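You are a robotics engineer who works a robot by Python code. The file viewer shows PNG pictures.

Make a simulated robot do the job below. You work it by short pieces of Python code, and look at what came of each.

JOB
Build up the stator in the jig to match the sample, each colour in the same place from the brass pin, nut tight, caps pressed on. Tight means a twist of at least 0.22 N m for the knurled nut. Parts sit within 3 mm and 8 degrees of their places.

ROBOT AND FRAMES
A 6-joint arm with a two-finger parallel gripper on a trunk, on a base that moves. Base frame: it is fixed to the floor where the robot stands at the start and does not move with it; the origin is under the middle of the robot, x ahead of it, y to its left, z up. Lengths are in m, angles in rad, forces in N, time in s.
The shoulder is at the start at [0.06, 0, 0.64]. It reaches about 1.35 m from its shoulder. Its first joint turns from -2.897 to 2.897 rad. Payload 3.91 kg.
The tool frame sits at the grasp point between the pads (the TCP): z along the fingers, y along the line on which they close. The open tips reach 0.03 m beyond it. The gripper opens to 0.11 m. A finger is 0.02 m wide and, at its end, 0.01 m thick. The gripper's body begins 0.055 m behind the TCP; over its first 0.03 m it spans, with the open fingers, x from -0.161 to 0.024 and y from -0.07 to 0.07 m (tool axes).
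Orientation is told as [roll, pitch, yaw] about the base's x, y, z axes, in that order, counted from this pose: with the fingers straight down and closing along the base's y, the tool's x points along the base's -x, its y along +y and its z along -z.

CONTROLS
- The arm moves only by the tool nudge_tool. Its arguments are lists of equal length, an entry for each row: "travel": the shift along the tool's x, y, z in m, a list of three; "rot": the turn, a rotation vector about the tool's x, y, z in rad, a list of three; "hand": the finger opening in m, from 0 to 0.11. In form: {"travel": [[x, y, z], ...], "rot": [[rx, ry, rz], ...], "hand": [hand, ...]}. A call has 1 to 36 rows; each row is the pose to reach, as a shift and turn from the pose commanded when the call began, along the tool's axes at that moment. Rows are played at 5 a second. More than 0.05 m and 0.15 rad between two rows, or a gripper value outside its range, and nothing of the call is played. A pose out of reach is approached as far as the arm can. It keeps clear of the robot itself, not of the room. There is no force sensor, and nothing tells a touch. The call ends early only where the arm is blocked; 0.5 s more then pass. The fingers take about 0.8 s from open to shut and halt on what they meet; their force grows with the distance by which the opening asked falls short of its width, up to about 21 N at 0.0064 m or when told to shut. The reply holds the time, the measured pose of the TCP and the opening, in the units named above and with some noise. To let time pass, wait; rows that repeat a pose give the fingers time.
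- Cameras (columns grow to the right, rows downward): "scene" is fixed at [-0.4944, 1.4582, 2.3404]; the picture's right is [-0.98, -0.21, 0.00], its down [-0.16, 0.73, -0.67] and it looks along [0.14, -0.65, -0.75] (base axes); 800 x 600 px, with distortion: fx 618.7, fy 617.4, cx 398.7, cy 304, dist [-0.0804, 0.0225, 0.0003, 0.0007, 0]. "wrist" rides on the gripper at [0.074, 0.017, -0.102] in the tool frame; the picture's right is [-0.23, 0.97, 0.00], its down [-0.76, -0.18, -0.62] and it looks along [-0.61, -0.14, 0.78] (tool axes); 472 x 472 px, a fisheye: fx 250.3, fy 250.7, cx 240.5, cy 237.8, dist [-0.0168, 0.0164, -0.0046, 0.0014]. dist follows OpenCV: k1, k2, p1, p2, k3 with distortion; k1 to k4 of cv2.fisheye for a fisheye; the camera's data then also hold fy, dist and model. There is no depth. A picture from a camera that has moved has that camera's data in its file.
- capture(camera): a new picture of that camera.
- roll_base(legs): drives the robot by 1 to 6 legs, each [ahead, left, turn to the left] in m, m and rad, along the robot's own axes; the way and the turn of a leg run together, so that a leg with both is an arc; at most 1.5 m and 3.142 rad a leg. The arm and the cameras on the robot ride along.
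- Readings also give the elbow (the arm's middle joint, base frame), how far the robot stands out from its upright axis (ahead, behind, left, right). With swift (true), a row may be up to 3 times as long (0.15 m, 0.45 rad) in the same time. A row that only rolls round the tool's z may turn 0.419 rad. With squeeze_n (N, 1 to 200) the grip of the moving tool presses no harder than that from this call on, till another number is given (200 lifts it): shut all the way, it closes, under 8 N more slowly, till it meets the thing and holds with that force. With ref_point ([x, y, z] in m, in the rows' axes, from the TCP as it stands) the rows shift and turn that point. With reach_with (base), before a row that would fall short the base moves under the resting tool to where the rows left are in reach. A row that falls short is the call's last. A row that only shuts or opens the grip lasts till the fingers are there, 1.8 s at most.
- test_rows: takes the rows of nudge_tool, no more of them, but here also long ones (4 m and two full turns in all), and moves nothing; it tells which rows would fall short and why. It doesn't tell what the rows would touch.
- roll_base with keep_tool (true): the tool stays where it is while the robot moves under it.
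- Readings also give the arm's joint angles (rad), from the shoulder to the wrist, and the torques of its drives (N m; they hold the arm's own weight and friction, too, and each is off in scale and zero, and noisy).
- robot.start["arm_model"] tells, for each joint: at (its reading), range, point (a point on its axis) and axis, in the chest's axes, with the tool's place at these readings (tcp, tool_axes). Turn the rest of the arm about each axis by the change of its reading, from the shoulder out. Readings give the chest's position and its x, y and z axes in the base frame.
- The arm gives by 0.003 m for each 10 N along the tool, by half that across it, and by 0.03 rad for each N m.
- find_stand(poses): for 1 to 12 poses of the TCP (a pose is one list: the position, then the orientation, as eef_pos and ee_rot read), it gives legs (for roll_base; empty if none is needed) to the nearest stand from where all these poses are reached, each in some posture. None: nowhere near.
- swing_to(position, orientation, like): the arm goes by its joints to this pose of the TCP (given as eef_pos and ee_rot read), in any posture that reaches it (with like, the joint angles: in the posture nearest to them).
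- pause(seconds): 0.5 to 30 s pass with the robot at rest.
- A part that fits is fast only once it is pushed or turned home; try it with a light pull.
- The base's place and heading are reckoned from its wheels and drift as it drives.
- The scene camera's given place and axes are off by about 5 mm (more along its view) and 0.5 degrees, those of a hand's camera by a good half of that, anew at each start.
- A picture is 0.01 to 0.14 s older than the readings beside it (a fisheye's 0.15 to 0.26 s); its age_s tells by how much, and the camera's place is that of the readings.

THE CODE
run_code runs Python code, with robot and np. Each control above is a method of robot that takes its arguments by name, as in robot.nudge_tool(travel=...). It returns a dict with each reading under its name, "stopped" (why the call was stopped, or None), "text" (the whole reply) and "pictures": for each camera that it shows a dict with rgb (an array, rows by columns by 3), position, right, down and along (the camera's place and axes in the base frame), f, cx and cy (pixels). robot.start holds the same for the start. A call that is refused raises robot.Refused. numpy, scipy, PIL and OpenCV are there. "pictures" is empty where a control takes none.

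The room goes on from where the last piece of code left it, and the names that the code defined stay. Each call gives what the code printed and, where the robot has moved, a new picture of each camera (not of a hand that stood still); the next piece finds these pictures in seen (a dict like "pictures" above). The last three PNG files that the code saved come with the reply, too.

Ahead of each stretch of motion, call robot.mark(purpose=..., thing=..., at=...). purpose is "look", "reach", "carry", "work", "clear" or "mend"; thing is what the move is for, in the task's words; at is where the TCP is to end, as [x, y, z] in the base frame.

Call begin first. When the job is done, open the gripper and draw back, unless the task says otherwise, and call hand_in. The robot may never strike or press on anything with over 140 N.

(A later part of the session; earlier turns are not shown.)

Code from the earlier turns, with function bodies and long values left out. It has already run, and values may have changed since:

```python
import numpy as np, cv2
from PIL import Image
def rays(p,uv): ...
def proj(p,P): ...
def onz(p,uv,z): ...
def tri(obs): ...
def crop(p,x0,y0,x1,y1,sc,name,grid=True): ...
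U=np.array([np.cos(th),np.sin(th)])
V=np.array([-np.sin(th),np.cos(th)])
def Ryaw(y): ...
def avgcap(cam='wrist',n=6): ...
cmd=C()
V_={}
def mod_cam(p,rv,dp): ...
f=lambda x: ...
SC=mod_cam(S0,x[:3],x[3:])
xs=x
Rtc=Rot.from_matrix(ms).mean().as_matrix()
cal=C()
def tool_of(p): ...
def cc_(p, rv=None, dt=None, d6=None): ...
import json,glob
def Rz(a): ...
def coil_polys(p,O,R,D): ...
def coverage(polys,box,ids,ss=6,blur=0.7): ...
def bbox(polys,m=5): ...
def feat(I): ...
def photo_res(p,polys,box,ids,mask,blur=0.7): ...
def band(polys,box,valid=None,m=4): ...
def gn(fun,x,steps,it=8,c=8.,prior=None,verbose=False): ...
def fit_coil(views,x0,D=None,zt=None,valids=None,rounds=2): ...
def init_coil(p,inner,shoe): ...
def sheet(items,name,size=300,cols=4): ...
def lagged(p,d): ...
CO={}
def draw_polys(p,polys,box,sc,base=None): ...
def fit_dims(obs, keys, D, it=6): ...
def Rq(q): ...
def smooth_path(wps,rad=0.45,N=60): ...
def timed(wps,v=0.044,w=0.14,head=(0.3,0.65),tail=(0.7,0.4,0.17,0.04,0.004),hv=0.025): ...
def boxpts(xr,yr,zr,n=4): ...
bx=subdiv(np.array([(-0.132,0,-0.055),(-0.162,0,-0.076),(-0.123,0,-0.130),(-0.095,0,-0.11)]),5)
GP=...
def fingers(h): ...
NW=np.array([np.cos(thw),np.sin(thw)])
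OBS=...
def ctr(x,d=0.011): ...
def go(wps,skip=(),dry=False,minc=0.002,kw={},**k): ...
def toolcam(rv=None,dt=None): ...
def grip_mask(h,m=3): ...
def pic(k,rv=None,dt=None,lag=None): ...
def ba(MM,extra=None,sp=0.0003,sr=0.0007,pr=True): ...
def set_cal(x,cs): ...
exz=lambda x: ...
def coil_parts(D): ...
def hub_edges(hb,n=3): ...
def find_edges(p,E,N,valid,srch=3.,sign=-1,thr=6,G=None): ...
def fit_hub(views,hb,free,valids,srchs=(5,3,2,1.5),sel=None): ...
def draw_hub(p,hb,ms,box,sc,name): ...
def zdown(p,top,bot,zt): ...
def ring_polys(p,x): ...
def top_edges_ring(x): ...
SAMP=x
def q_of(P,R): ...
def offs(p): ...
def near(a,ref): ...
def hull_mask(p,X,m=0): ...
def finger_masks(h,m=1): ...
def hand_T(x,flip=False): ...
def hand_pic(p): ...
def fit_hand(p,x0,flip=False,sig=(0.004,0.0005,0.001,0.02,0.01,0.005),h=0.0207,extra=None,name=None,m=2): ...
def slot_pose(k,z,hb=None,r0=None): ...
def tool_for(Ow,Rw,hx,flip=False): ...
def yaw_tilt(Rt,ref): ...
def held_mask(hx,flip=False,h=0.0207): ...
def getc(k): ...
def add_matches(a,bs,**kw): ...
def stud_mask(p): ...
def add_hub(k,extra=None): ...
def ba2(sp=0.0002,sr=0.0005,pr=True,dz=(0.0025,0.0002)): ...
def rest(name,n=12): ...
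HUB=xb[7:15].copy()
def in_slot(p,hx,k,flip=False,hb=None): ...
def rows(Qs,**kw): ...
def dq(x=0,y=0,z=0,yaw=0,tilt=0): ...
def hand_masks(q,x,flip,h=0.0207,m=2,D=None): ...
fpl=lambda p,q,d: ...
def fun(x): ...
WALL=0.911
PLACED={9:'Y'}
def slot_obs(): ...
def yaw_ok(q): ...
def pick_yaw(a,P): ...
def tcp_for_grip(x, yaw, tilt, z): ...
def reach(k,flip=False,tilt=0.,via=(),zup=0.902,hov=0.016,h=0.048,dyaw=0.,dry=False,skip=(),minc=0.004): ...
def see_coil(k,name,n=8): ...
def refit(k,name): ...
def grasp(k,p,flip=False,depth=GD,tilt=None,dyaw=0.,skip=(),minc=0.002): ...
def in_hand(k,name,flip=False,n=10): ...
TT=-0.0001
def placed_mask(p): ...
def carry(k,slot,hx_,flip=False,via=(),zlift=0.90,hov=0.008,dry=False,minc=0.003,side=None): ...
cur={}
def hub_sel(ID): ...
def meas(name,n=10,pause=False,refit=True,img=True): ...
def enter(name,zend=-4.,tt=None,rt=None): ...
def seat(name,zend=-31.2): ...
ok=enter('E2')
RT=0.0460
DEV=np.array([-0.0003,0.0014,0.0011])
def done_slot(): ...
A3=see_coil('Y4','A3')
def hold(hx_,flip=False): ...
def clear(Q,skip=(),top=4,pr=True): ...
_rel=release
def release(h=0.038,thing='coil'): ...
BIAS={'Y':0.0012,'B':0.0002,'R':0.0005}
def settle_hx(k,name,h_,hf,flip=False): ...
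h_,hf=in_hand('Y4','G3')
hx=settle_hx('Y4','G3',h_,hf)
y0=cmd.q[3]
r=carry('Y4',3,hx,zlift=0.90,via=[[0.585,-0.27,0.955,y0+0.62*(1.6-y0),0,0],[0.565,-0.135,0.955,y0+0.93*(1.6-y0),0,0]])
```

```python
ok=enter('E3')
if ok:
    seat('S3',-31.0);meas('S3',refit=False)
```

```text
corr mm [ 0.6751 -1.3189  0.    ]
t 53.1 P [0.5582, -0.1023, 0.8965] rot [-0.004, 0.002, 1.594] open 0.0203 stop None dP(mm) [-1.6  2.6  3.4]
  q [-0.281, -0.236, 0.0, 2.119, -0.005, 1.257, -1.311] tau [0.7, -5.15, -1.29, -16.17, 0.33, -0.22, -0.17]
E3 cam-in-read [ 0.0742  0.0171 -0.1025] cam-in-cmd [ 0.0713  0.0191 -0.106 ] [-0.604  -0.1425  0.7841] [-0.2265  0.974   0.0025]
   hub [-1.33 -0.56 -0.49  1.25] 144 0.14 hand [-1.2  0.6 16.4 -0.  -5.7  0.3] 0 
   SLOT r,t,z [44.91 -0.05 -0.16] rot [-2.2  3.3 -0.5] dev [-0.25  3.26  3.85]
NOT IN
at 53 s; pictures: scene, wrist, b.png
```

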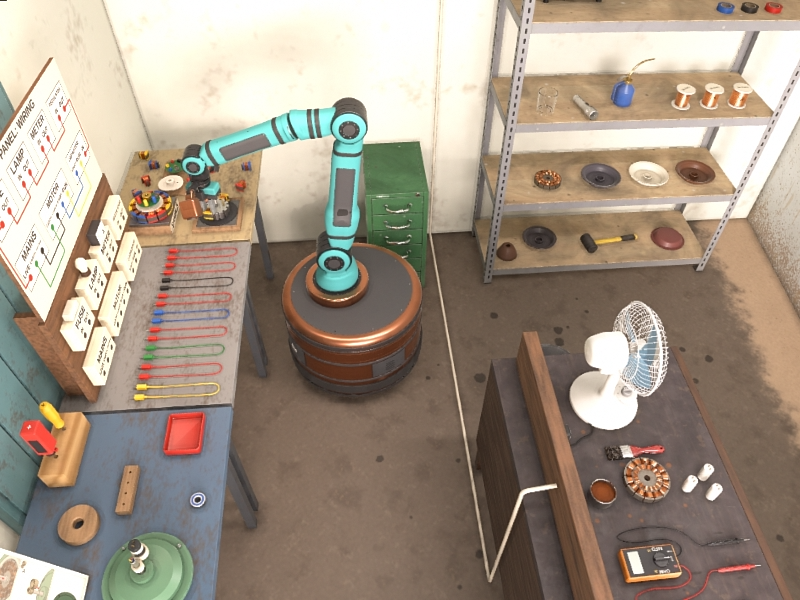

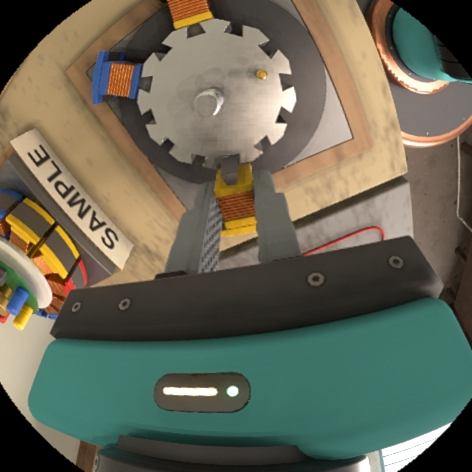

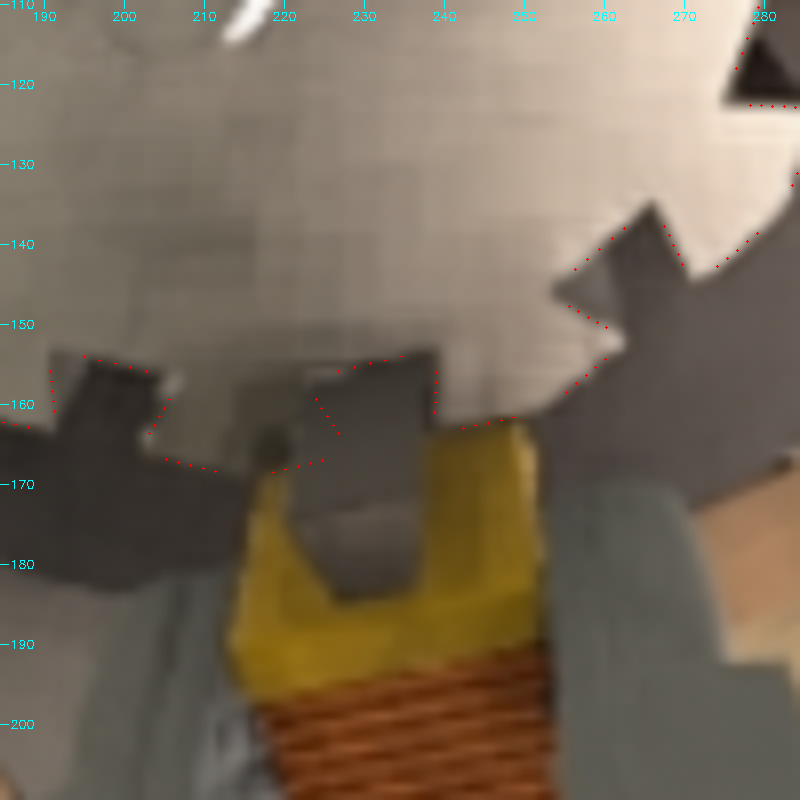

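```python
def nudge_slot(dr,dt,dz,name):
    Rs=Rz(HUB[3]+cur['slot']*np.pi/6);d=Rs@np.array([dr,dt,0])/1000;q0=cmd.q.copy()
    rows([q0+dq(*(d*0.4))+dq(z=dz/1000),q0+dq(*d)+dq(z=dz/1000)]);cur['zc']+=dz;meas(name,pause=True);return cur['pos'][2]<-1.2
robot.mark(purpose='mend',thing='yellow coil',at=cmd.q[:3].tolist())
ok=nudge_slot(1.1,0.25,1.5,'E3b');print(ok)
```

```text
t 53.7 P [0.5583, -0.1023, 0.8965] rot [-0.003, 0.002, 1.594] open 0.0203 stop None dP(mm) [-1.2  1.5  1.9]
  q [-0.281, -0.234, 0.0, 2.119, -0.003, 1.257, -1.311] tau [-0.19, -5.72, -1.68, -17.52, 0.79, -0.24, -0.15]
E3b cam-in-read [ 0.0744  0.0158 -0.1034] cam-in-cmd [ 0.0719  0.018  -0.102 ] [-0.6048 -0.1399  0.784 ] [-0.2274  0.9738 -0.0016]
   hub [-0.88 -0.74 -0.87  0.5 ] 147 0.12 hand [-1.3  0.5 16.4 -3.5 -7.2  0. ] 4.6 
   SLOT r,t,z [45.95 -0.07 -2.33] rot [ 2.1 -1.4  0.9] dev [0.13 2.95 0.24]
True
at 54 s; pictures: scene, wrist, b.png
```

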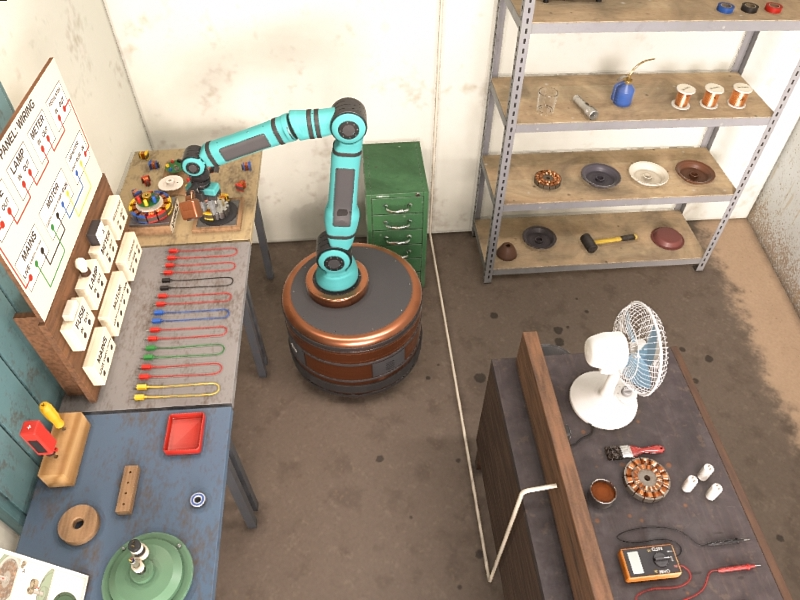

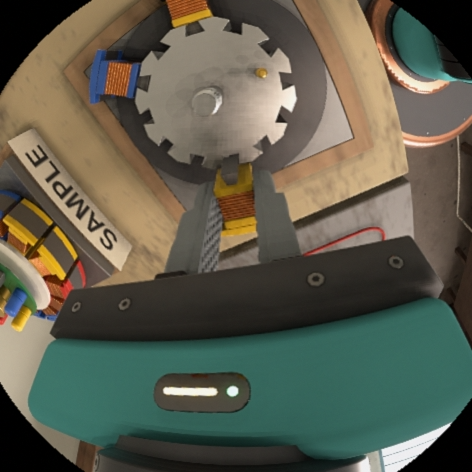

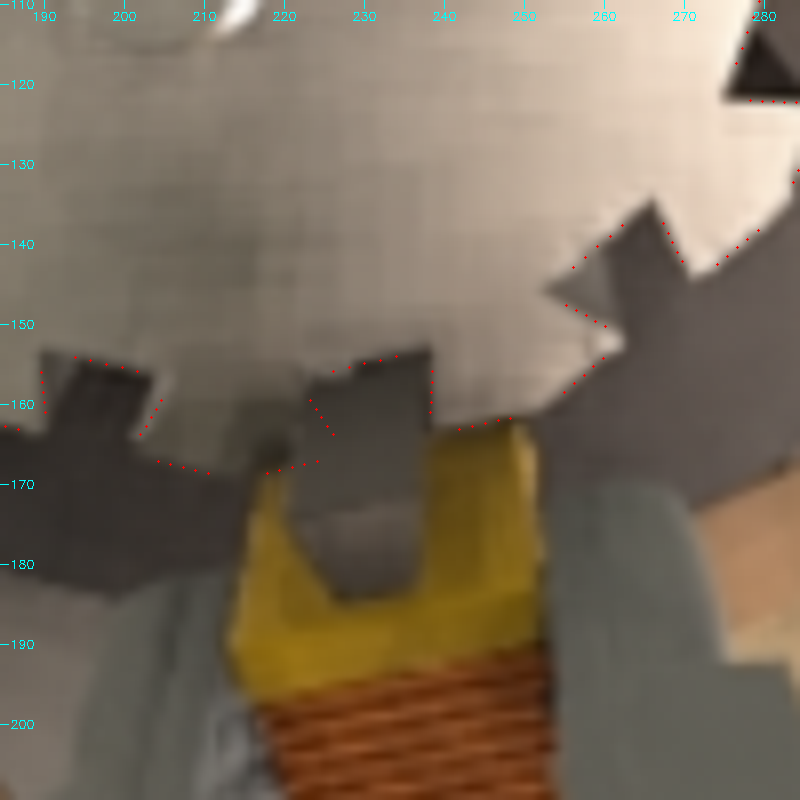

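```python
robot.mark(purpose='carry',thing='yellow coil',at=(cmd.q[:3]+[0,0,-0.028]).tolist())
seat('S3',-31.0);meas('S3',refit=False,img=False)
S5=avgcap('scene',10);S5c=mod_cam(S5,xs[:3],xs[3:])
# refine scene camera on well known points
tP,tR=tool_of(V_['S3']);b=(165,165,245,240);a=crop(S5,*b,12,'a.png')
for nm,col in(('box',(0,255,0)),('cam',(255,255,0))):
    for u in proj(S5c,tP+GP[nm]@tR.T): cv2.circle(a,tuple(np.round((u-b[:2]+.5)*12).astype(int)),2,col,-1)
for u in proj(S5c,np.vstack([tP+GP['body'][[0,4,20,24,100,104,120,124]]@tR.T,[HUB[0],HUB[1],0.889]])): cv2.circle(a,tuple(np.round((u-b[:2]+.5)*12).astype(int)),3,(255,0,255),-1)
Image.fromarray(a).save('a.png')
crop(V_['G2'],370,100,460,200,8,'b.png')
for nm,px in(('A2',(399,136.5)),('G2',(415.5,160))): print(nm,'corner',onz(getc(nm),px,cal.zt)[0][:2]@NW)
print('edge',onz(getc('A2'),[(345,2),(372,60),(390,105)],cal.zt)[:,:2]@NW)
# wall corner line from two views
def vline(p,pxs):
    d=rays(p,pxs);return p['position'][:2],np.mean(d[:,:2]/np.linalg.norm(d[:,:2],axis=1)[:,None],0)
Ls=[vline(getc('A2'),[(346,166),(372,196),(398,234)]),vline(getc('L3b'),[(34.5,251),(0,303)]),vline(SC,[(117,40),(135,97),(151,147)])]
for i,j in((0,1),(0,2),(1,2)):
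    t=np.linalg.solve(np.c_[Ls[i][1],-Ls[j][1]],Ls[j][0]-Ls[i][0]);P=Ls[i][0]+t[0]*Ls[i][1];print('room corner',P,P@NW,P@V)
# body geometry from the wrist picture
tc=toolcam()
for px in[(50,333),(72,287),(425,235),(442,285),(30,410),(45,342),(435,298),(465,355)]:
    d=rays(tc,px)[0];t=(0.024-tc['position'][0])/d[0];print(px,tc['position']+t*d)
```

```text
t 55.7 P [0.5581, -0.1008, 0.867] rot [0.002, 0.001, 1.594] open 0.0203 stop None dP(mm) [-1.4  3.   0.9]
  q [-0.283, -0.222, 0.0, 2.162, -0.002, 1.201, -1.309] tau [0.14, -9.23, -1.42, -19.72, 0.57, -0.14, -0.09]
S3 cam-in-read [ 0.0765  0.0186 -0.1034] cam-in-cmd [ 0.0733  0.0198 -0.1044] [-0.6066 -0.1414  0.7823] [-0.225   0.9743  0.0017]
   hub [-1.92 -1.89 -0.85  1.43] 140 0.16 hand [-1.2  0.6 16.4 -0.  -5.7  0.3] 0 
   SLOT r,t,z [ 45.82   0.36 -28.21] rot [-2.   0.3  0.9] dev [-0.42  2.93  2.83]
A2 corner 0.9163988875628448
G2 corner 0.9156920390850403
edge [0.9193 0.9171 0.9173]
room corner [ 1.2971 -0.874 ] 0.991196183163858 -1.2235855237828537
room corner [ 1.3718 -0.9858] 1.0307082892205892 -1.3526678421303342
room corner [ 1.5034 -1.1582] 1.1071975178182636 -1.5566679525512215
(50, 333) [ 0.024  -0.0535 -0.0733]
(72, 287) [ 0.024  -0.0538 -0.0535]
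(425, 235) [ 0.024   0.0597 -0.0565]
(442, 285) [ 0.024   0.0548 -0.0733]
(30, 410) [ 0.024  -0.0488 -0.0992]
(45, 342) [ 0.024  -0.0541 -0.0768]
(435, 298) [ 0.024   0.0512 -0.0759]
(465, 355) [ 0.024   0.0516 -0.0906]
at 56 s; pictures: scene, wrist, a.png, b.png
```

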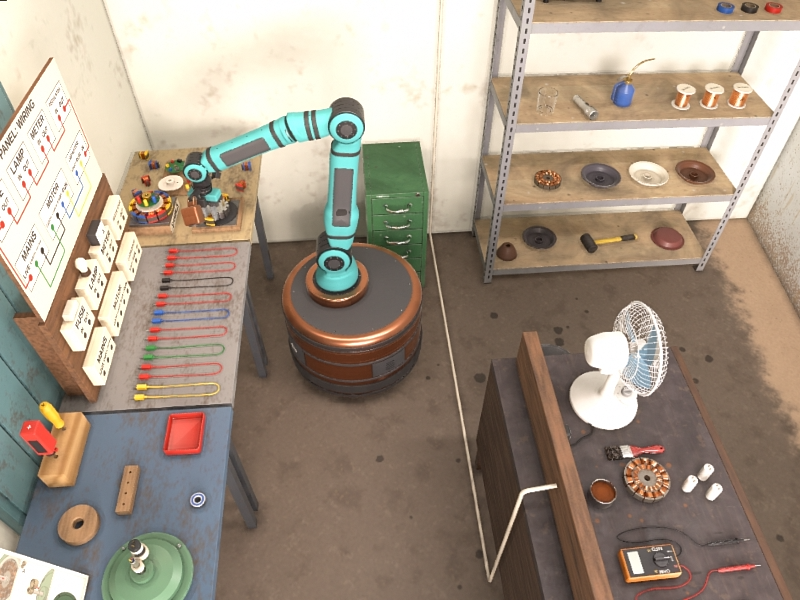

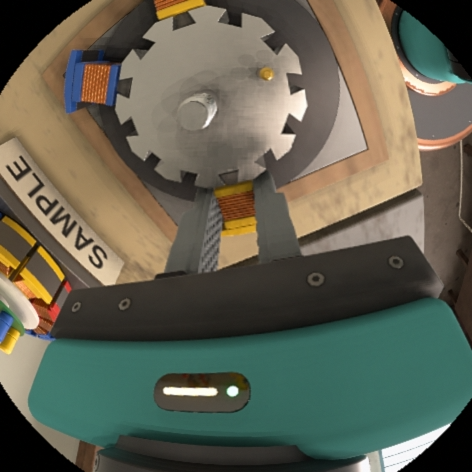

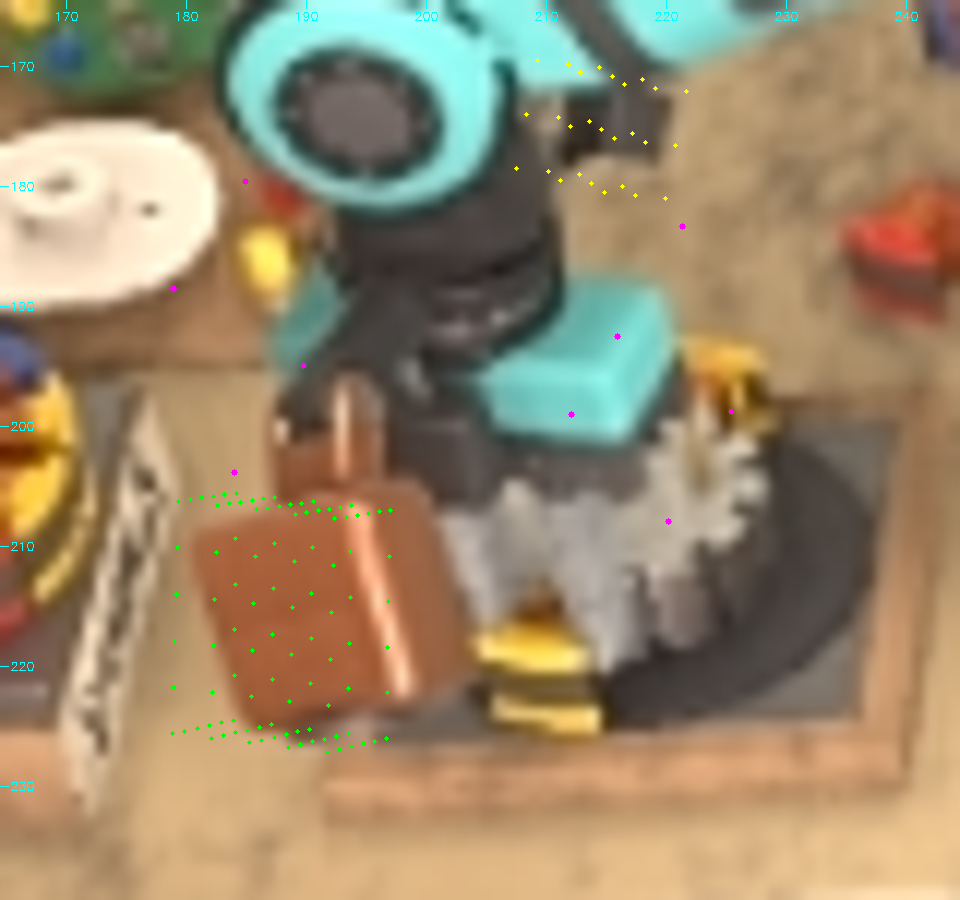

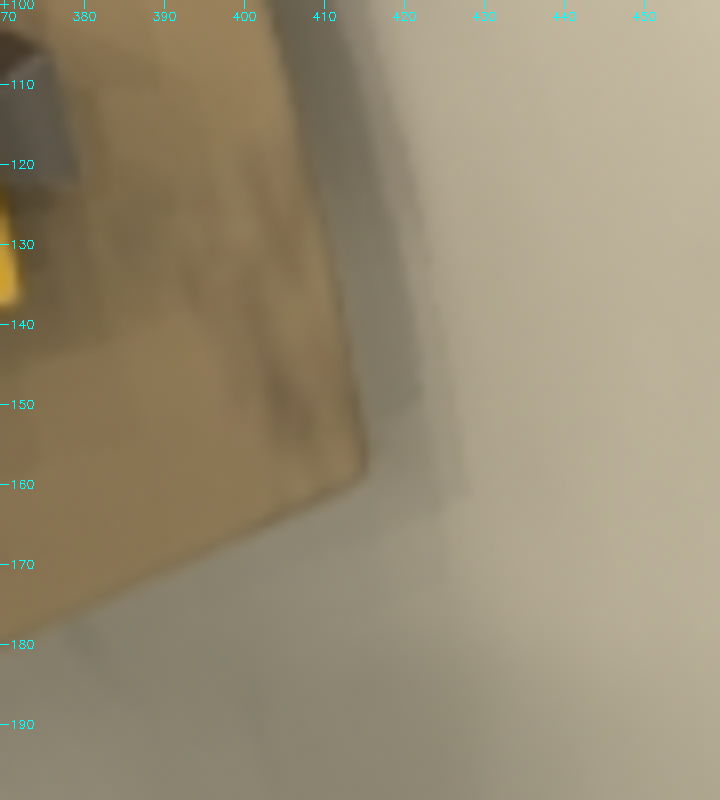

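```python
for o_,d_ in Ls:
    print([np.round((o_+d_*(vw-o_@V)/(d_@V))@NW,3) for vw in(-1.0,-1.03,-1.06)])
print('shadow corner',[(lambda t:(t[0],t[0][:2]@NW,t[1]))(tri(ob)) for ob in([(getc('A2'),(411,140)),(getc('G2'),(428,161.5)),(getc('L3b'),(58,280.5))],[(getc('A2'),(411,140)),(getc('G2'),(428,161.5))])])
for f_ in('pics/013_wrist','pics/015_wrist'):
    j=json.load(open(f_+'.json'));print(f_,j['position'])
j={k:(np.array(v) if isinstance(v,list) else v) for k,v in j.items()};j['rgb']=np.array(Image.open(f_+'.png').convert('RGB'));W1=cc_(j)
crop(W1,240,180,340,270,8,'a.png')
for px in[(277,222),(295,215),(310,208),(182,72),(230,150)]: P=onz(W1,px,0)[0];print(px,P[:2]@NW,P[:2]@V)
print(onz(getc('A3'),[(150,180),(186,176)],0)[:,:2]@V)
```

```text
[np.float64(0.923), np.float64(0.932), np.float64(0.941)]
[np.float64(0.913), np.float64(0.924), np.float64(0.934)]
[np.float64(0.898), np.float64(0.91), np.float64(0.921)]
shadow corner [(array([ 1.1208, -0.4972,  0.7956]), np.float64(0.93067132694714), [array([ 1.3, -0.4]), array([ 1. , -0.9]), array([-0.6, -0.9])]), (array([ 1.1162, -0.4955,  0.8001]), np.float64(0.926733745821008), [array([-0. ,  0.1]), array([ 0. , -0.1])])]
pics/013_wrist [0.2026, -0.5088, 1.2185]
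pics/015_wrist [0.2757, -0.7348, 1.2184]
(277, 222) 0.9055856578726673 -1.0325552168110155
(295, 215) 0.9124019454539846 -0.916887759821826
(310, 208) 0.9103932360972932 -0.8180717978816063
(182, 72) -0.07688024282240077 -1.0169557225556374
(230, 150) 0.38575262995224596 -1.0394917573511508
[-1.0334 -1.0436]
at 56 s; pictures: a.png
```

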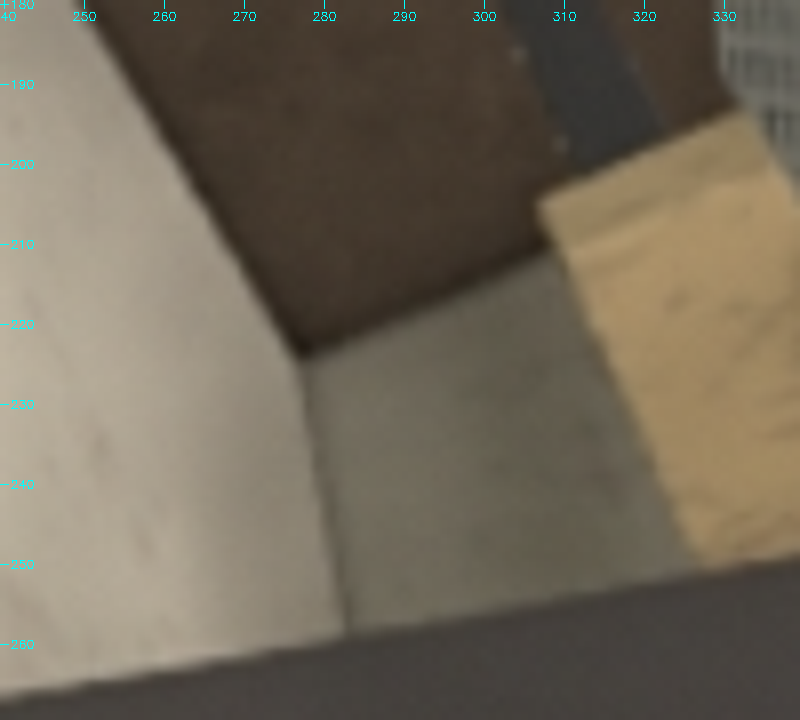

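```python
WALL=0.925
GP['box']=np.vstack([bx+[0,y,0] for y in(-0.022,-0.01,0.002,0.014,0.026,0.038)])
GP['body']=boxpts((-0.026,0.026),(-0.062,0.062),(-0.125,-0.055),5)
crop(V_['H3'],0,170,130,340,6,'a.png');crop(V_['H2'],350,160,472,330,6,'b.png')
```

```text
at 56 s; pictures: a.png, b.png
```

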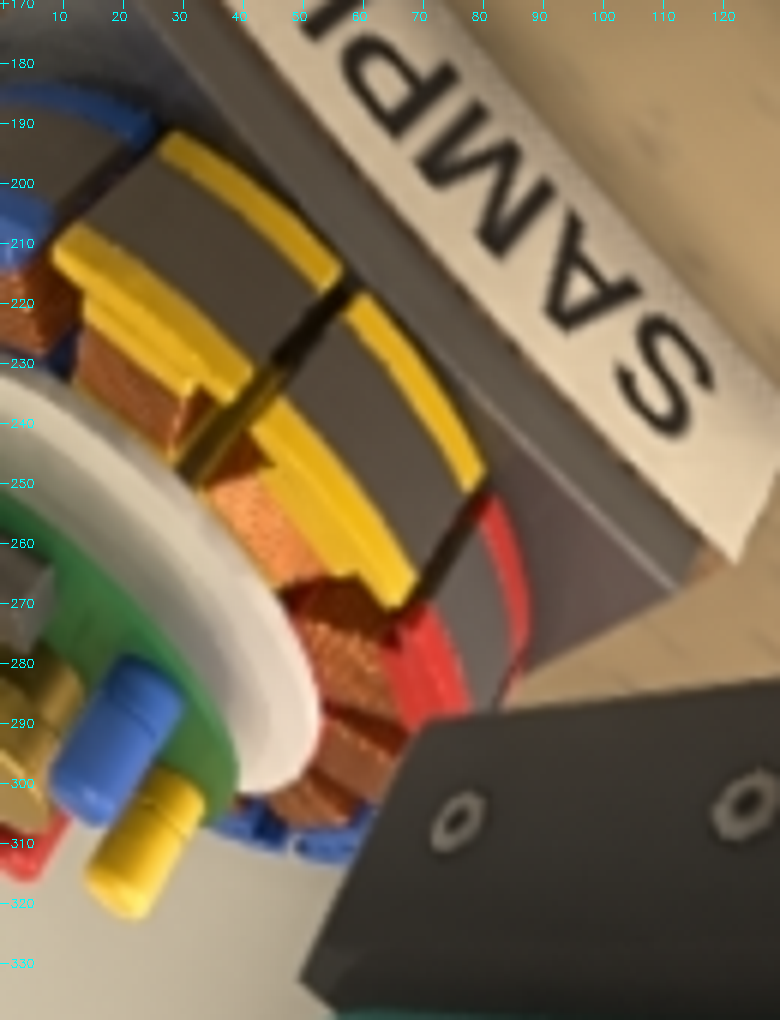

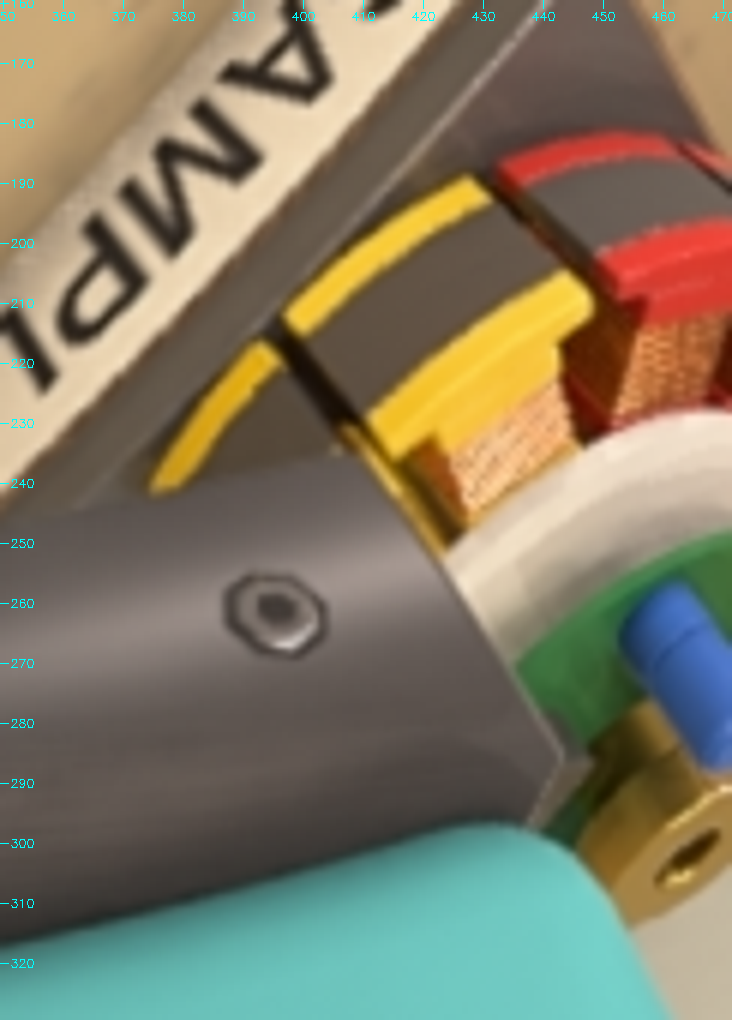

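```python
l3=getc('L3b');h3=cc_(V_['H3']);h2=cc_(V_['H2'])
print('blue cap top',tri([(l3,(321.5,88.7)),(h3,(14,302))]));print('yellow cap top',tri([(l3,(349.5,127)),(h3,(19.5,318))]));print('nut top',tri([(l3,(301.5,133.5)),(h2,(464,302.5))]))
c=SAMP[:2]
OBS.update({'sample ring':(*c,0.078,0.889),'sample disc':(*c,0.051,0.894),'sample board':(*c,0.044,0.907),'sample conn':(c[0]+0.033,c[1],0.014,0.918),'sample conn2':(c[0]-0.02,c[1]-0.022,0.014,0.916),'sample pin':(c[0]+0.008,c[1]-0.028,0.003,0.915),'sample top':(*c,0.02,0.937),
 'sc1':(c[0]-0.027,c[1]+0.013,0.008,0.94),'sc2':(c[0]-0.008,c[1]+0.029,0.008,0.94),'sc3':(c[0]+0.017,c[1]+0.025,0.008,0.94)})
CO['B4'][:2]+=[0.003,0.001];CO['R1'][:2]+=[0.003,0.001]
for dy in(0,8,15):
    for tl in(0,4,8):
        yaw=CO['B4'][2]+np.radians(dy);P=tcp_for_grip(CO['B4'],yaw,np.radians(tl),cal.zt+0.03-0.011+0.007);print('B4',dy,tl,end=' ');clear([[*P,yaw,np.radians(tl),0.048]],('B4',))
for dy in(0,-8):
    yaw=CO['R1'][2]+np.radians(dy);P=tcp_for_grip(CO['R1'],yaw,0,cal.zt+0.03-0.013+0.007);print('R1',dy,end=' ');clear([[*P,yaw,0,0.048]],('R1',))
for tl in(0,5):
    yaw=CO['B2'][2]-np.pi;P=tcp_for_grip(CO['B2'],yaw,np.radians(tl),cal.zt+0.03-0.01+0.007);print('B2',tl,end=' ');clear([[*P,yaw,np.radians(tl),0.048]],('B2',))
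for tl in(18,21,24,27):
    yaw=CO['Y1'][2];P=tcp_for_grip(CO['Y1'],yaw,np.radians(tl),cal.zt+0.03-0.01+0.007);print('Y1',tl,end=' ');clear([[*P,yaw,np.radians(tl),0.048]],('Y1',))
for tl in(0,-5,-10):
    hh=np.array([0,0,0.017,-np.radians(tl),0,0]);P,Rt=tool_for(*slot_pose(1,HUB[2]-0.031),hh);y_,t_,_=yaw_tilt(Rt,0);print('slot1',tl,np.degrees(t_),end=' ');clear([[*P,y_,t_,0.038]],('hub',))
```

```text
blue cap top (array([ 0.76  , -0.0787,  0.9252]), [array([-1.1,  0.1]), array([0.4, 0.6])])
yellow cap top (array([ 0.7805, -0.0563,  0.9261]), [array([-1.,  0.]), array([0.4, 0.5])])
nut top (array([ 0.79  , -0.0861,  0.9256]), [array([-0., -0.]), array([ 0., -0.])])
B4 0 0 clear [(('box', 'sample board'), 6), (('box', 'sample pin'), 8), (('cam', 'wall'), 11), (('box', 'sample disc'), 11)]
B4 0 4 clear [(('box', 'sample board'), -2), (('box', 'sample pin'), 1), (('box', 'sample disc'), 2), (('box', 'sample ring'), 5)]
B4 0 8 clear [(('box', 'sample board'), -10), (('box', 'sample disc'), -6), (('box', 'sample ring'), -5), (('box', 'sample pin'), 1)]
B4 8 0 clear [(('cam', 'wall'), 1), (('box', 'sample ring'), 14), (('box', 'sample board'), 15), (('box', 'sample disc'), 18)]
B4 8 4 clear [(('box', 'sample ring'), 5), (('box', 'sample board'), 8), (('box', 'sample disc'), 9), (('cam', 'wall'), 9)]
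B4 8 8 clear [(('box', 'sample ring'), -5), (('box', 'sample disc'), 1), (('box', 'sample board'), 6), (('box', 'sample conn2'), 13)]
B4 15 0 clear [(('cam', 'wall'), -6), (('box', 'sample ring'), 14), (('fing', 'table'), 19), (('wrist', 'wall'), 26)]
B4 15 4 clear [(('cam', 'wall'), 2), (('box', 'sample ring'), 5), (('fing', 'table'), 18), (('box', 'sample disc'), 23)]
B4 15 8 clear [(('box', 'sample ring'), -3), (('cam', 'wall'), 12), (('fing', 'table'), 18), (('box', 'sample disc'), 20)]
R1 0 clear [(('box', 'wall'), 10), (('fing', 'table'), 17), (('fing', 'white'), 30), (('fing', 'B4'), 33)]
R1 -8 clear [(('fing', 'table'), 17), (('fing', 'white'), 27), (('box', 'wall'), 29), (('fing', 'B4'), 38)]
B2 0 clear [(('cam', 'wall'), 12), (('fing', 'table'), 20), (('fing', 'Y1'), 38), (('held', 'green'), 40)]
B2 5 clear [(('fing', 'table'), 19), (('cam', 'wall'), 25), (('fing', 'Y1'), 38), (('held', 'green'), 40)]
Y1 18 clear [(('cam', 'wall'), 2), (('fing', 'table'), 17), (('box', 'green'), 26), (('fing', 'B2'), 34)]
Y1 21 clear [(('cam', 'wall'), 11), (('fing', 'table'), 17), (('box', 'green'), 21), (('fing', 'B2'), 33)]
Y1 24 clear [(('fing', 'table'), 17), (('box', 'green'), 18), (('cam', 'wall'), 20), (('fing', 'B2'), 32)]
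Y1 27 clear [(('fing', 'table'), 16), (('box', 'green'), 18), (('cam', 'wall'), 29), (('fing', 'B2'), 30)]
slot1 0 0.0 clear [(('box', 'sc1'), 4), (('held', 'sign2'), 8), (('fing', 'slot11'), 11), (('box', 'sc2'), 16)]
slot1 -5 -5.000000000000007 clear [(('held', 'sign2'), 6), (('fing', 'slot11'), 11), (('box', 'sc1'), 15), (('fing', 'sign2'), 16)]
slot1 -10 -9.99999999999999 clear [(('held', 'sign2'), 4), (('fing', 'slot11'), 11), (('fing', 'sign2'), 15), (('held', 'slot11'), 27)]
at 56 s; pictures: none, as the robot has not moved
```

```python
for k in('sc1','sc2','sc3','sample top'): OBS[k]=OBS[k][:3]+(0.929,)
OBS['sample board']=(*c,0.044,0.905);OBS['sign2']=(0.70,-0.11,0.035,0.85)
GP['cam']=np.array([0.070,0.018,-0.101])+boxpts((-0.016,0.016),(-0.016,0.016),(-0.03,0.003),3)@Rtc.T
release(thing='yellow coil');done_slot()
r=reach('B4',zup=0.938,dyaw=np.radians(4),hov=0.018);A4=see_coil('B4','A4')
```

```text
t 56.3 P [0.558, -0.1007, 0.8668] rot [0.002, 0.001, 1.594] open 0.0378 stop None dP(mm) [-1.5  3.1  0.7]
  q [-0.283, -0.222, 0.0, 2.162, -0.002, 1.201, -1.309] tau [0.19, -8.87, -1.63, -20.87, 0.48, -0.11, -0.16]
clear [(('fing', 'sample board'), 4), (('fing', 'sample conn2'), 9), (('cam', 'wall'), 10), (('fing', 'sample disc'), 14)]
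Traceback (most recent call last):
  File "code54", line 6, in <module>
    r=reach('B4',zup=0.938,dyaw=np.radians(4),hov=0.018);A4=see_coil('B4','A4')
  File "code42", line 25, in reach
    return go(wps,tail=TAIL,dry=dry,skip=tuple(skip)+tuple('slot%d'%j for j in range(12))+('hub',),minc=minc)
  File "code23", line 74, in go
    assert o[0][1]>minc,o
           ^^^^^^^^^^^^
AssertionError: [(('fing', 'sample board'), np.float64(0.003974401698043223)), (('fing', 'sample conn2'), np.float64(0.009197541944322369)), (('cam', 'wall'), np.float64(0.009864757773108357)), (('fing', 'sample disc'), np.float64(0.01399999608435365))]
at 56 s; pictures: scene, wrist
```

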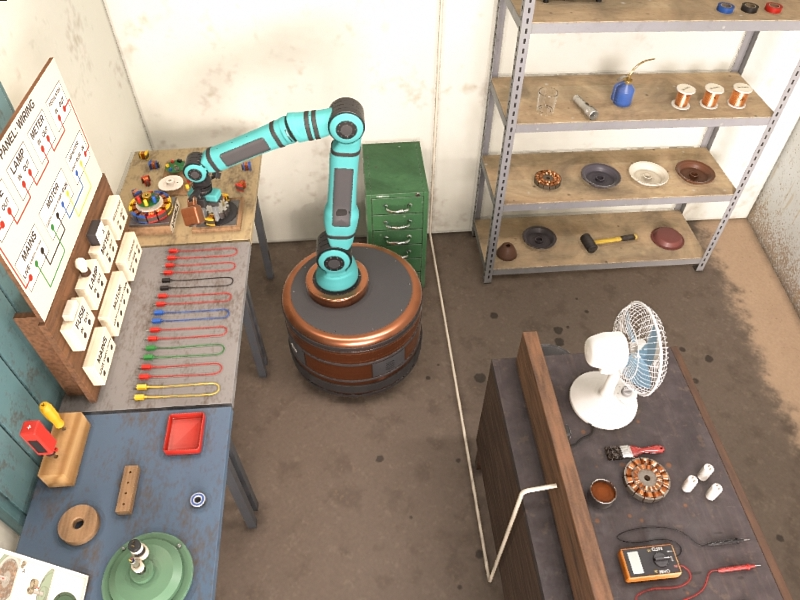

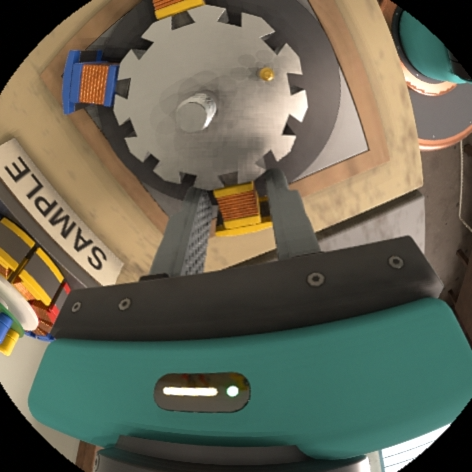

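```python
r=reach('B4',zup=0.935,dyaw=np.radians(3),hov=0.018,via=[[0.76,-0.205,0.945,2.3,0,0.044]]);A4=see_coil('B4','A4')
```

```text
clear [(('cam', 'wall'), 11), (('fing', 'B4'), 20), (('wrist', 'wall'), 24), (('fing', 'stud'), 24)]
t 60.2 P [0.9362, -0.2038, 0.8774] rot [0.002, -0.004, 2.758] open 0.0474 stop None dP(mm) [-1.2  1.9  0.1]
  q [-0.024, 0.374, 0.0, 1.443, 0.0, 1.325, -2.73] tau [0.23, -43.16, -1.12, -20.55, 0.35, -0.15, -0.04]
A4 cam-in-read [ 0.0757  0.0175 -0.1022] cam-in-cmd [ 0.0743  0.0159 -0.102 ] [-0.6111 -0.1388  0.7793] [-0.2265  0.974  -0.0041]
B4 shift mm [-0.  -1.2] deg -0.5 err 4.82 offs [array([-0.2,  1.4, -0.1]), array([-0.4,  6.4, -0.2])]
at 60 s; pictures: scene, wrist, a.png
```

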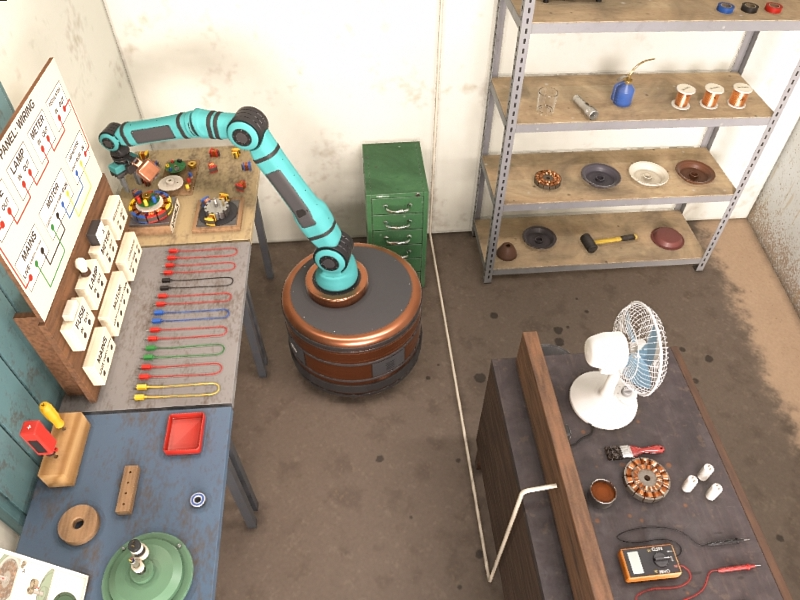

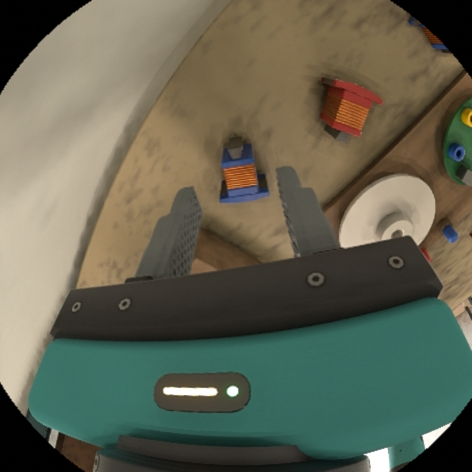

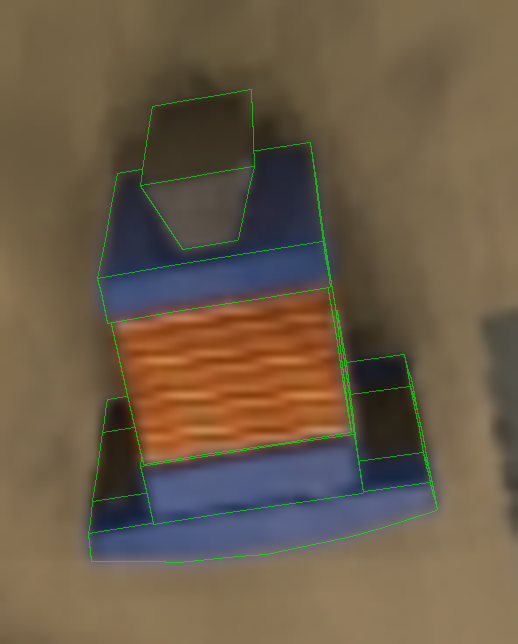

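```python
refit('R1','A4')
def setdev(yaw):
    global DEV;DEV=np.array([-0.0004,0.0020,0.0008])+Ryaw(yaw)@np.array([-0.00092,-0.0004,0])
r=grasp('B4',A4,depth=0.0105,dyaw=np.radians(3),minc=0.005);h_,hf=in_hand('B4','G4');hx=settle_hx('B4','G4',h_,hf)
assert abs(r['opening']-0.0205)<0.001
y0=cmd.q[3];setdev(HUB[3]+5*np.pi/6)
r=carry('B4',5,hx,zlift=0.935,via=[[0.76,-0.215,0.955,y0-0.04,0,0],[0.535,-0.145,0.958,2.66,0,0]]);meas('H4',pause=True);
```

```text
R1 shift [-0.1 -0.3] -47.1 4.7 u 0.8135
clear [(('cam', 'wall'), 11), (('box', 'sample board'), 11), (('box', 'sample pin'), 14), (('box', 'sample disc'), 15)]
t 62.1 P [0.9361, -0.205, 0.8471] rot [0.0, -0.001, 2.75] open 0.0207 stop None dP(mm) [-1.5  3.3 -1.8]
  q [-0.021, 0.38, 0.0, 1.487, 0.002, 1.272, -2.726] tau [0.58, -43.81, -1.07, -19.88, 0.32, -0.02, -0.16]
G4 cam-in-read [ 0.0731  0.0185 -0.1035] cam-in-cmd [ 0.0706  0.0159 -0.1016] [-0.6075 -0.1411  0.7817] [-0.2272  0.9739 -0.0007]
expected [ 3.2  0.5 18.9 -0.  -7.   0. ] 
fit [ 0.6  0.7 18.9 -2.8 -9.7 -0.4] 5.7 free z [-1.   0.1 21.8 -3.6 -7.4 -0.8] free pitch [  0.5   0.6  18.8 -23.   -8.    0.1]
use [ -0.3   0.4  20.5  -0.  -10.   -1.6]
clear [(('held', 'hub'), 8), (('box', 'sample board'), 11), (('cam', 'wall'), 12), (('held', 'pin'), 13)]
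t 66.1 P [0.5074, -0.1336, 0.9091] rot [-0.001, 0.002, 2.644] open 0.0207 stop None dP(mm) [-2.1  0.9  0.6]
  q [-0.239, -0.342, 0.0, 2.178, 0.0, 1.302, -2.4] tau [0.86, -4.02, -0.84, -20.68, 0.42, -0.11, -0.13]
H4 cam-in-read [ 0.0735  0.0169 -0.1024] cam-in-cmd [ 0.0712  0.017  -0.1029] [-0.6064 -0.1392  0.7829] [-0.223   0.9748  0.0006]
   hub [-1.25 -0.5  -0.09  0.05] 143 0.15 hand [ -0.4   0.2  20.5  -2.4 -12.2  -2.9] 5.5 
   SLOT r,t,z [46.3   2.31  7.7 ] rot [ 2.4 -1.5  6.6] dev [-1.42  2.18  0.55]
at 67 s; pictures: scene, wrist, a.png, b.png
```

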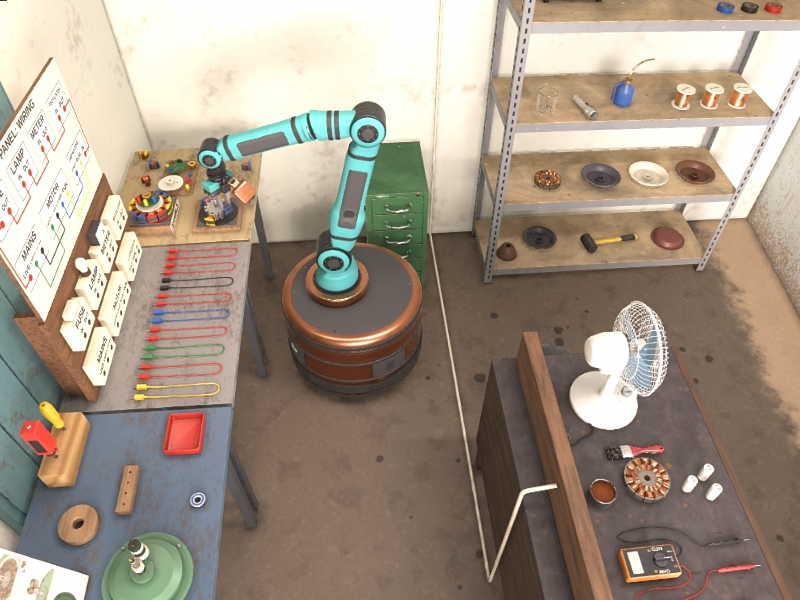

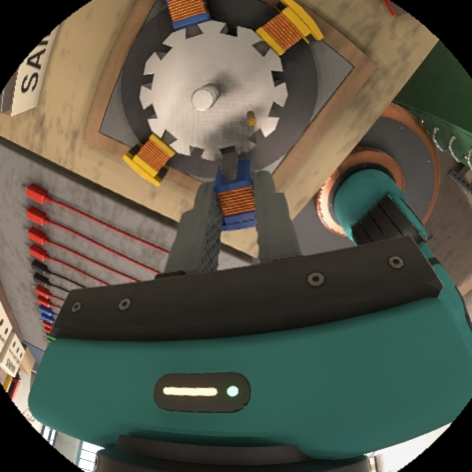

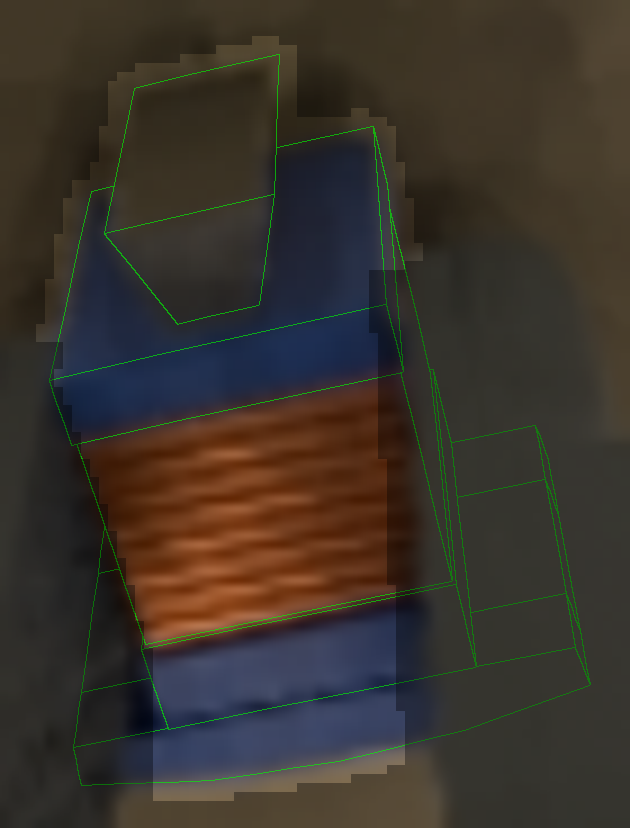

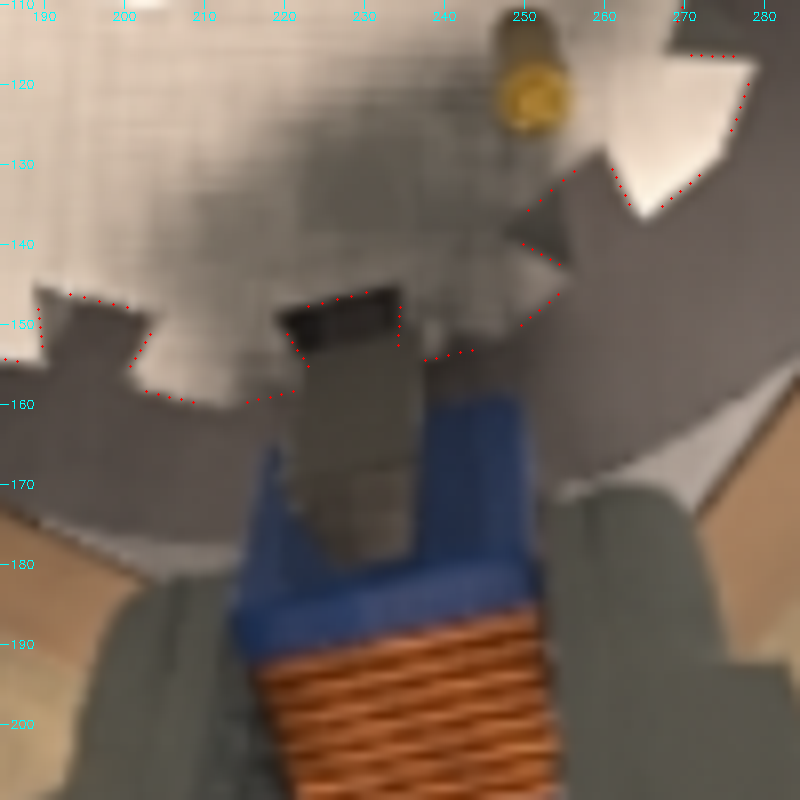

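```python
cur['pos']=cur['pos']+[0.05,0.1,-0.2];cur['hx']=np.array([-0.0005,0.0003,0.0207,0,-0.008,-0.001])
ok=enter('E4')
if ok:
    seat('S4',-31.0);meas('S4',refit=False)
```

```text
corr mm [1.5032 2.0434 0.    ]
t 68.1 P [0.5104, -0.1313, 0.8982] rot [-0.001, 0.002, 2.644] open 0.0207 stop None dP(mm) [-0.6  1.2  1.2]
  q [-0.243, -0.333, 0.0, 2.194, 0.0, 1.278, -2.396] tau [-0.22, -2.81, -1.38, -21.03, 0.38, 0.05, -0.12]
E4 cam-in-read [ 0.0738  0.0181 -0.1019] cam-in-cmd [ 0.0726  0.017  -0.1032] [-0.6069 -0.1397  0.7824] [-0.222   0.975   0.0019]
   hub [-0.49 -0.99 -1.07  1.5 ] 137 0.15 hand [-0.5  0.3 20.7  0.  -8.  -1. ] 0 
   SLOT r,t,z [45.56 -0.44 -2.63] rot [-0.9  0.5  1.9] dev [-1.01  2.12  1.89]
IN
t 69.6 P [0.5094, -0.1314, 0.8712] rot [-0.003, 0.002, 2.644] open 0.0207 stop None dP(mm) [-1.6  1.1  1.2]
  q [-0.243, -0.323, 0.0, 2.236, 0.0, 1.223, -2.398] tau [0.17, -3.78, -1.54, -19.92, 0.24, -0.04, -0.18]
S4 cam-in-read [ 0.0735  0.0185 -0.1021] cam-in-cmd [ 0.0714  0.0182 -0.1034] [-0.6051 -0.14    0.7837] [-0.2217  0.9751  0.003 ]
   hub [-1.82 -1.72 -1.44  2.09] 138 0.15 hand [-0.5  0.3 20.7  0.  -8.  -1. ] 0 
   SLOT r,t,z [ 45.56  -0.61 -29.19] rot [-1.6  2.8  1.7] dev [-1.05  2.28  2.29]
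at 70 s; pictures: scene, wrist, b.png
```

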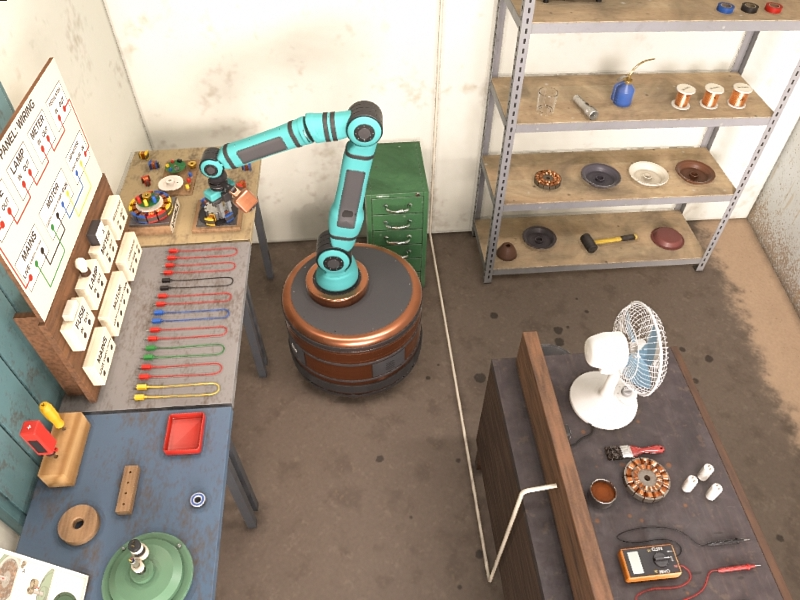

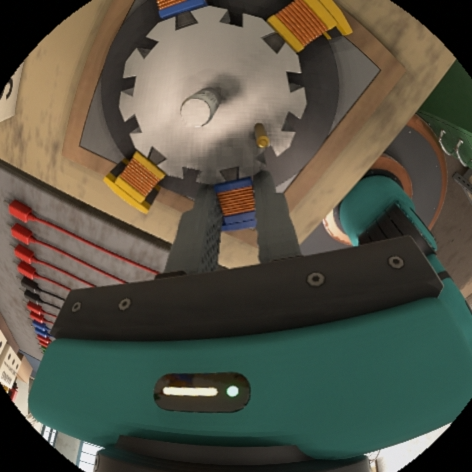

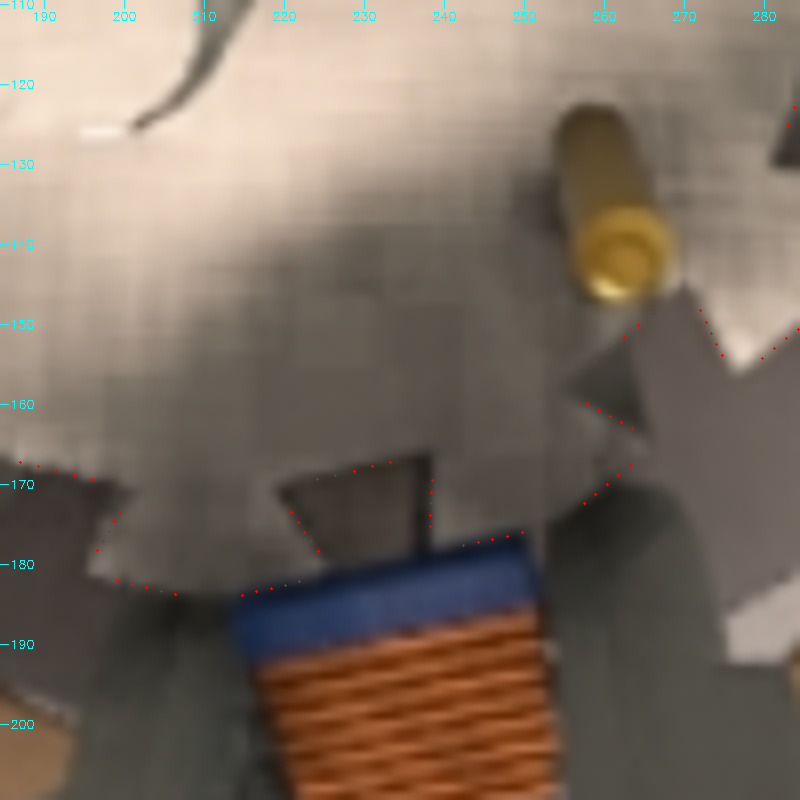

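```python
TT=0.0001
def settle_hx(k,name,h_,hf,flip=False):
    tl=cmd.q[4];Rg=Rq(cmd.q);zc=cmd.q[2]+0.00095
    # height from the commanded pose; x follows from the picture
    x0=h_.copy();x0[1]=0.0005;x0[4]=-0.0065;x0[5]=0;x0[3]=-tl
    for _ in range(2):
        zcmd=(cal.zt+0.030-zc-Rg[2,0]*x0[0])/Rg[2,2];x0[2]=0.75*zcmd+0.25*(hf[2]-BIAS[k[0]]) if not flip else zcmd
        h2,e=fit_hand(V_[name],x0,flip,sig=(0.004,0.0003,0.00005,0.001,0.002,0.001));x0[0]=h2[0]
    h2[3]=x0[3];print('zcmd',round(zcmd*1000,1),'use',np.round(h2*1000,1));hold(h2,flip);return h2
SIG=(0.004,0.0005,0.00005,0.002,0.002,0.001)
release(thing='blue coil');done_slot()
r=reach('R4',zup=0.925,via=[[0.515,-0.22,0.925,2.15,0,0.042]]);A5=see_coil('R4','A5')
```

```text
t 70.2 P [0.5094, -0.1315, 0.8711] rot [-0.003, 0.001, 2.644] open 0.0375 stop None dP(mm) [-1.6  1.   1.1]
  q [-0.243, -0.323, 0.0, 2.236, 0.002, 1.223, -2.398] tau [-1.15, -3.63, -1.7, -20.45, 0.28, 0.13, 0.05]
clear [(('fing', 'stud'), 15), (('fing', 'pin'), 17), (('fing', 'R4'), 18), (('fing', 'table'), 41)]
t 73.7 P [0.5383, -0.3373, 0.8741] rot [0.001, 0.003, 1.348] open 0.0475 stop None dP(mm) [-1.5  2.4 -1.2]
  q [0.272, -0.264, 0.0, 2.182, -0.003, 1.223, -1.616] tau [0.32, -6.38, -1.57, -19.95, 0.29, -0.12, -0.14]
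A5 cam-in-read [ 0.0754  0.0162 -0.1043] cam-in-cmd [ 0.0731  0.018  -0.1033] [-0.6067 -0.1396  0.7826] [-0.2255  0.9742 -0.001 ]
R4 shift mm [-0.7 -2.3] deg -0.0 err 4.27 offs [array([-0.4,  1.4,  0.8]), array([0.1, 1. , 0.8])]
at 74 s; pictures: scene, wrist, a.png
```

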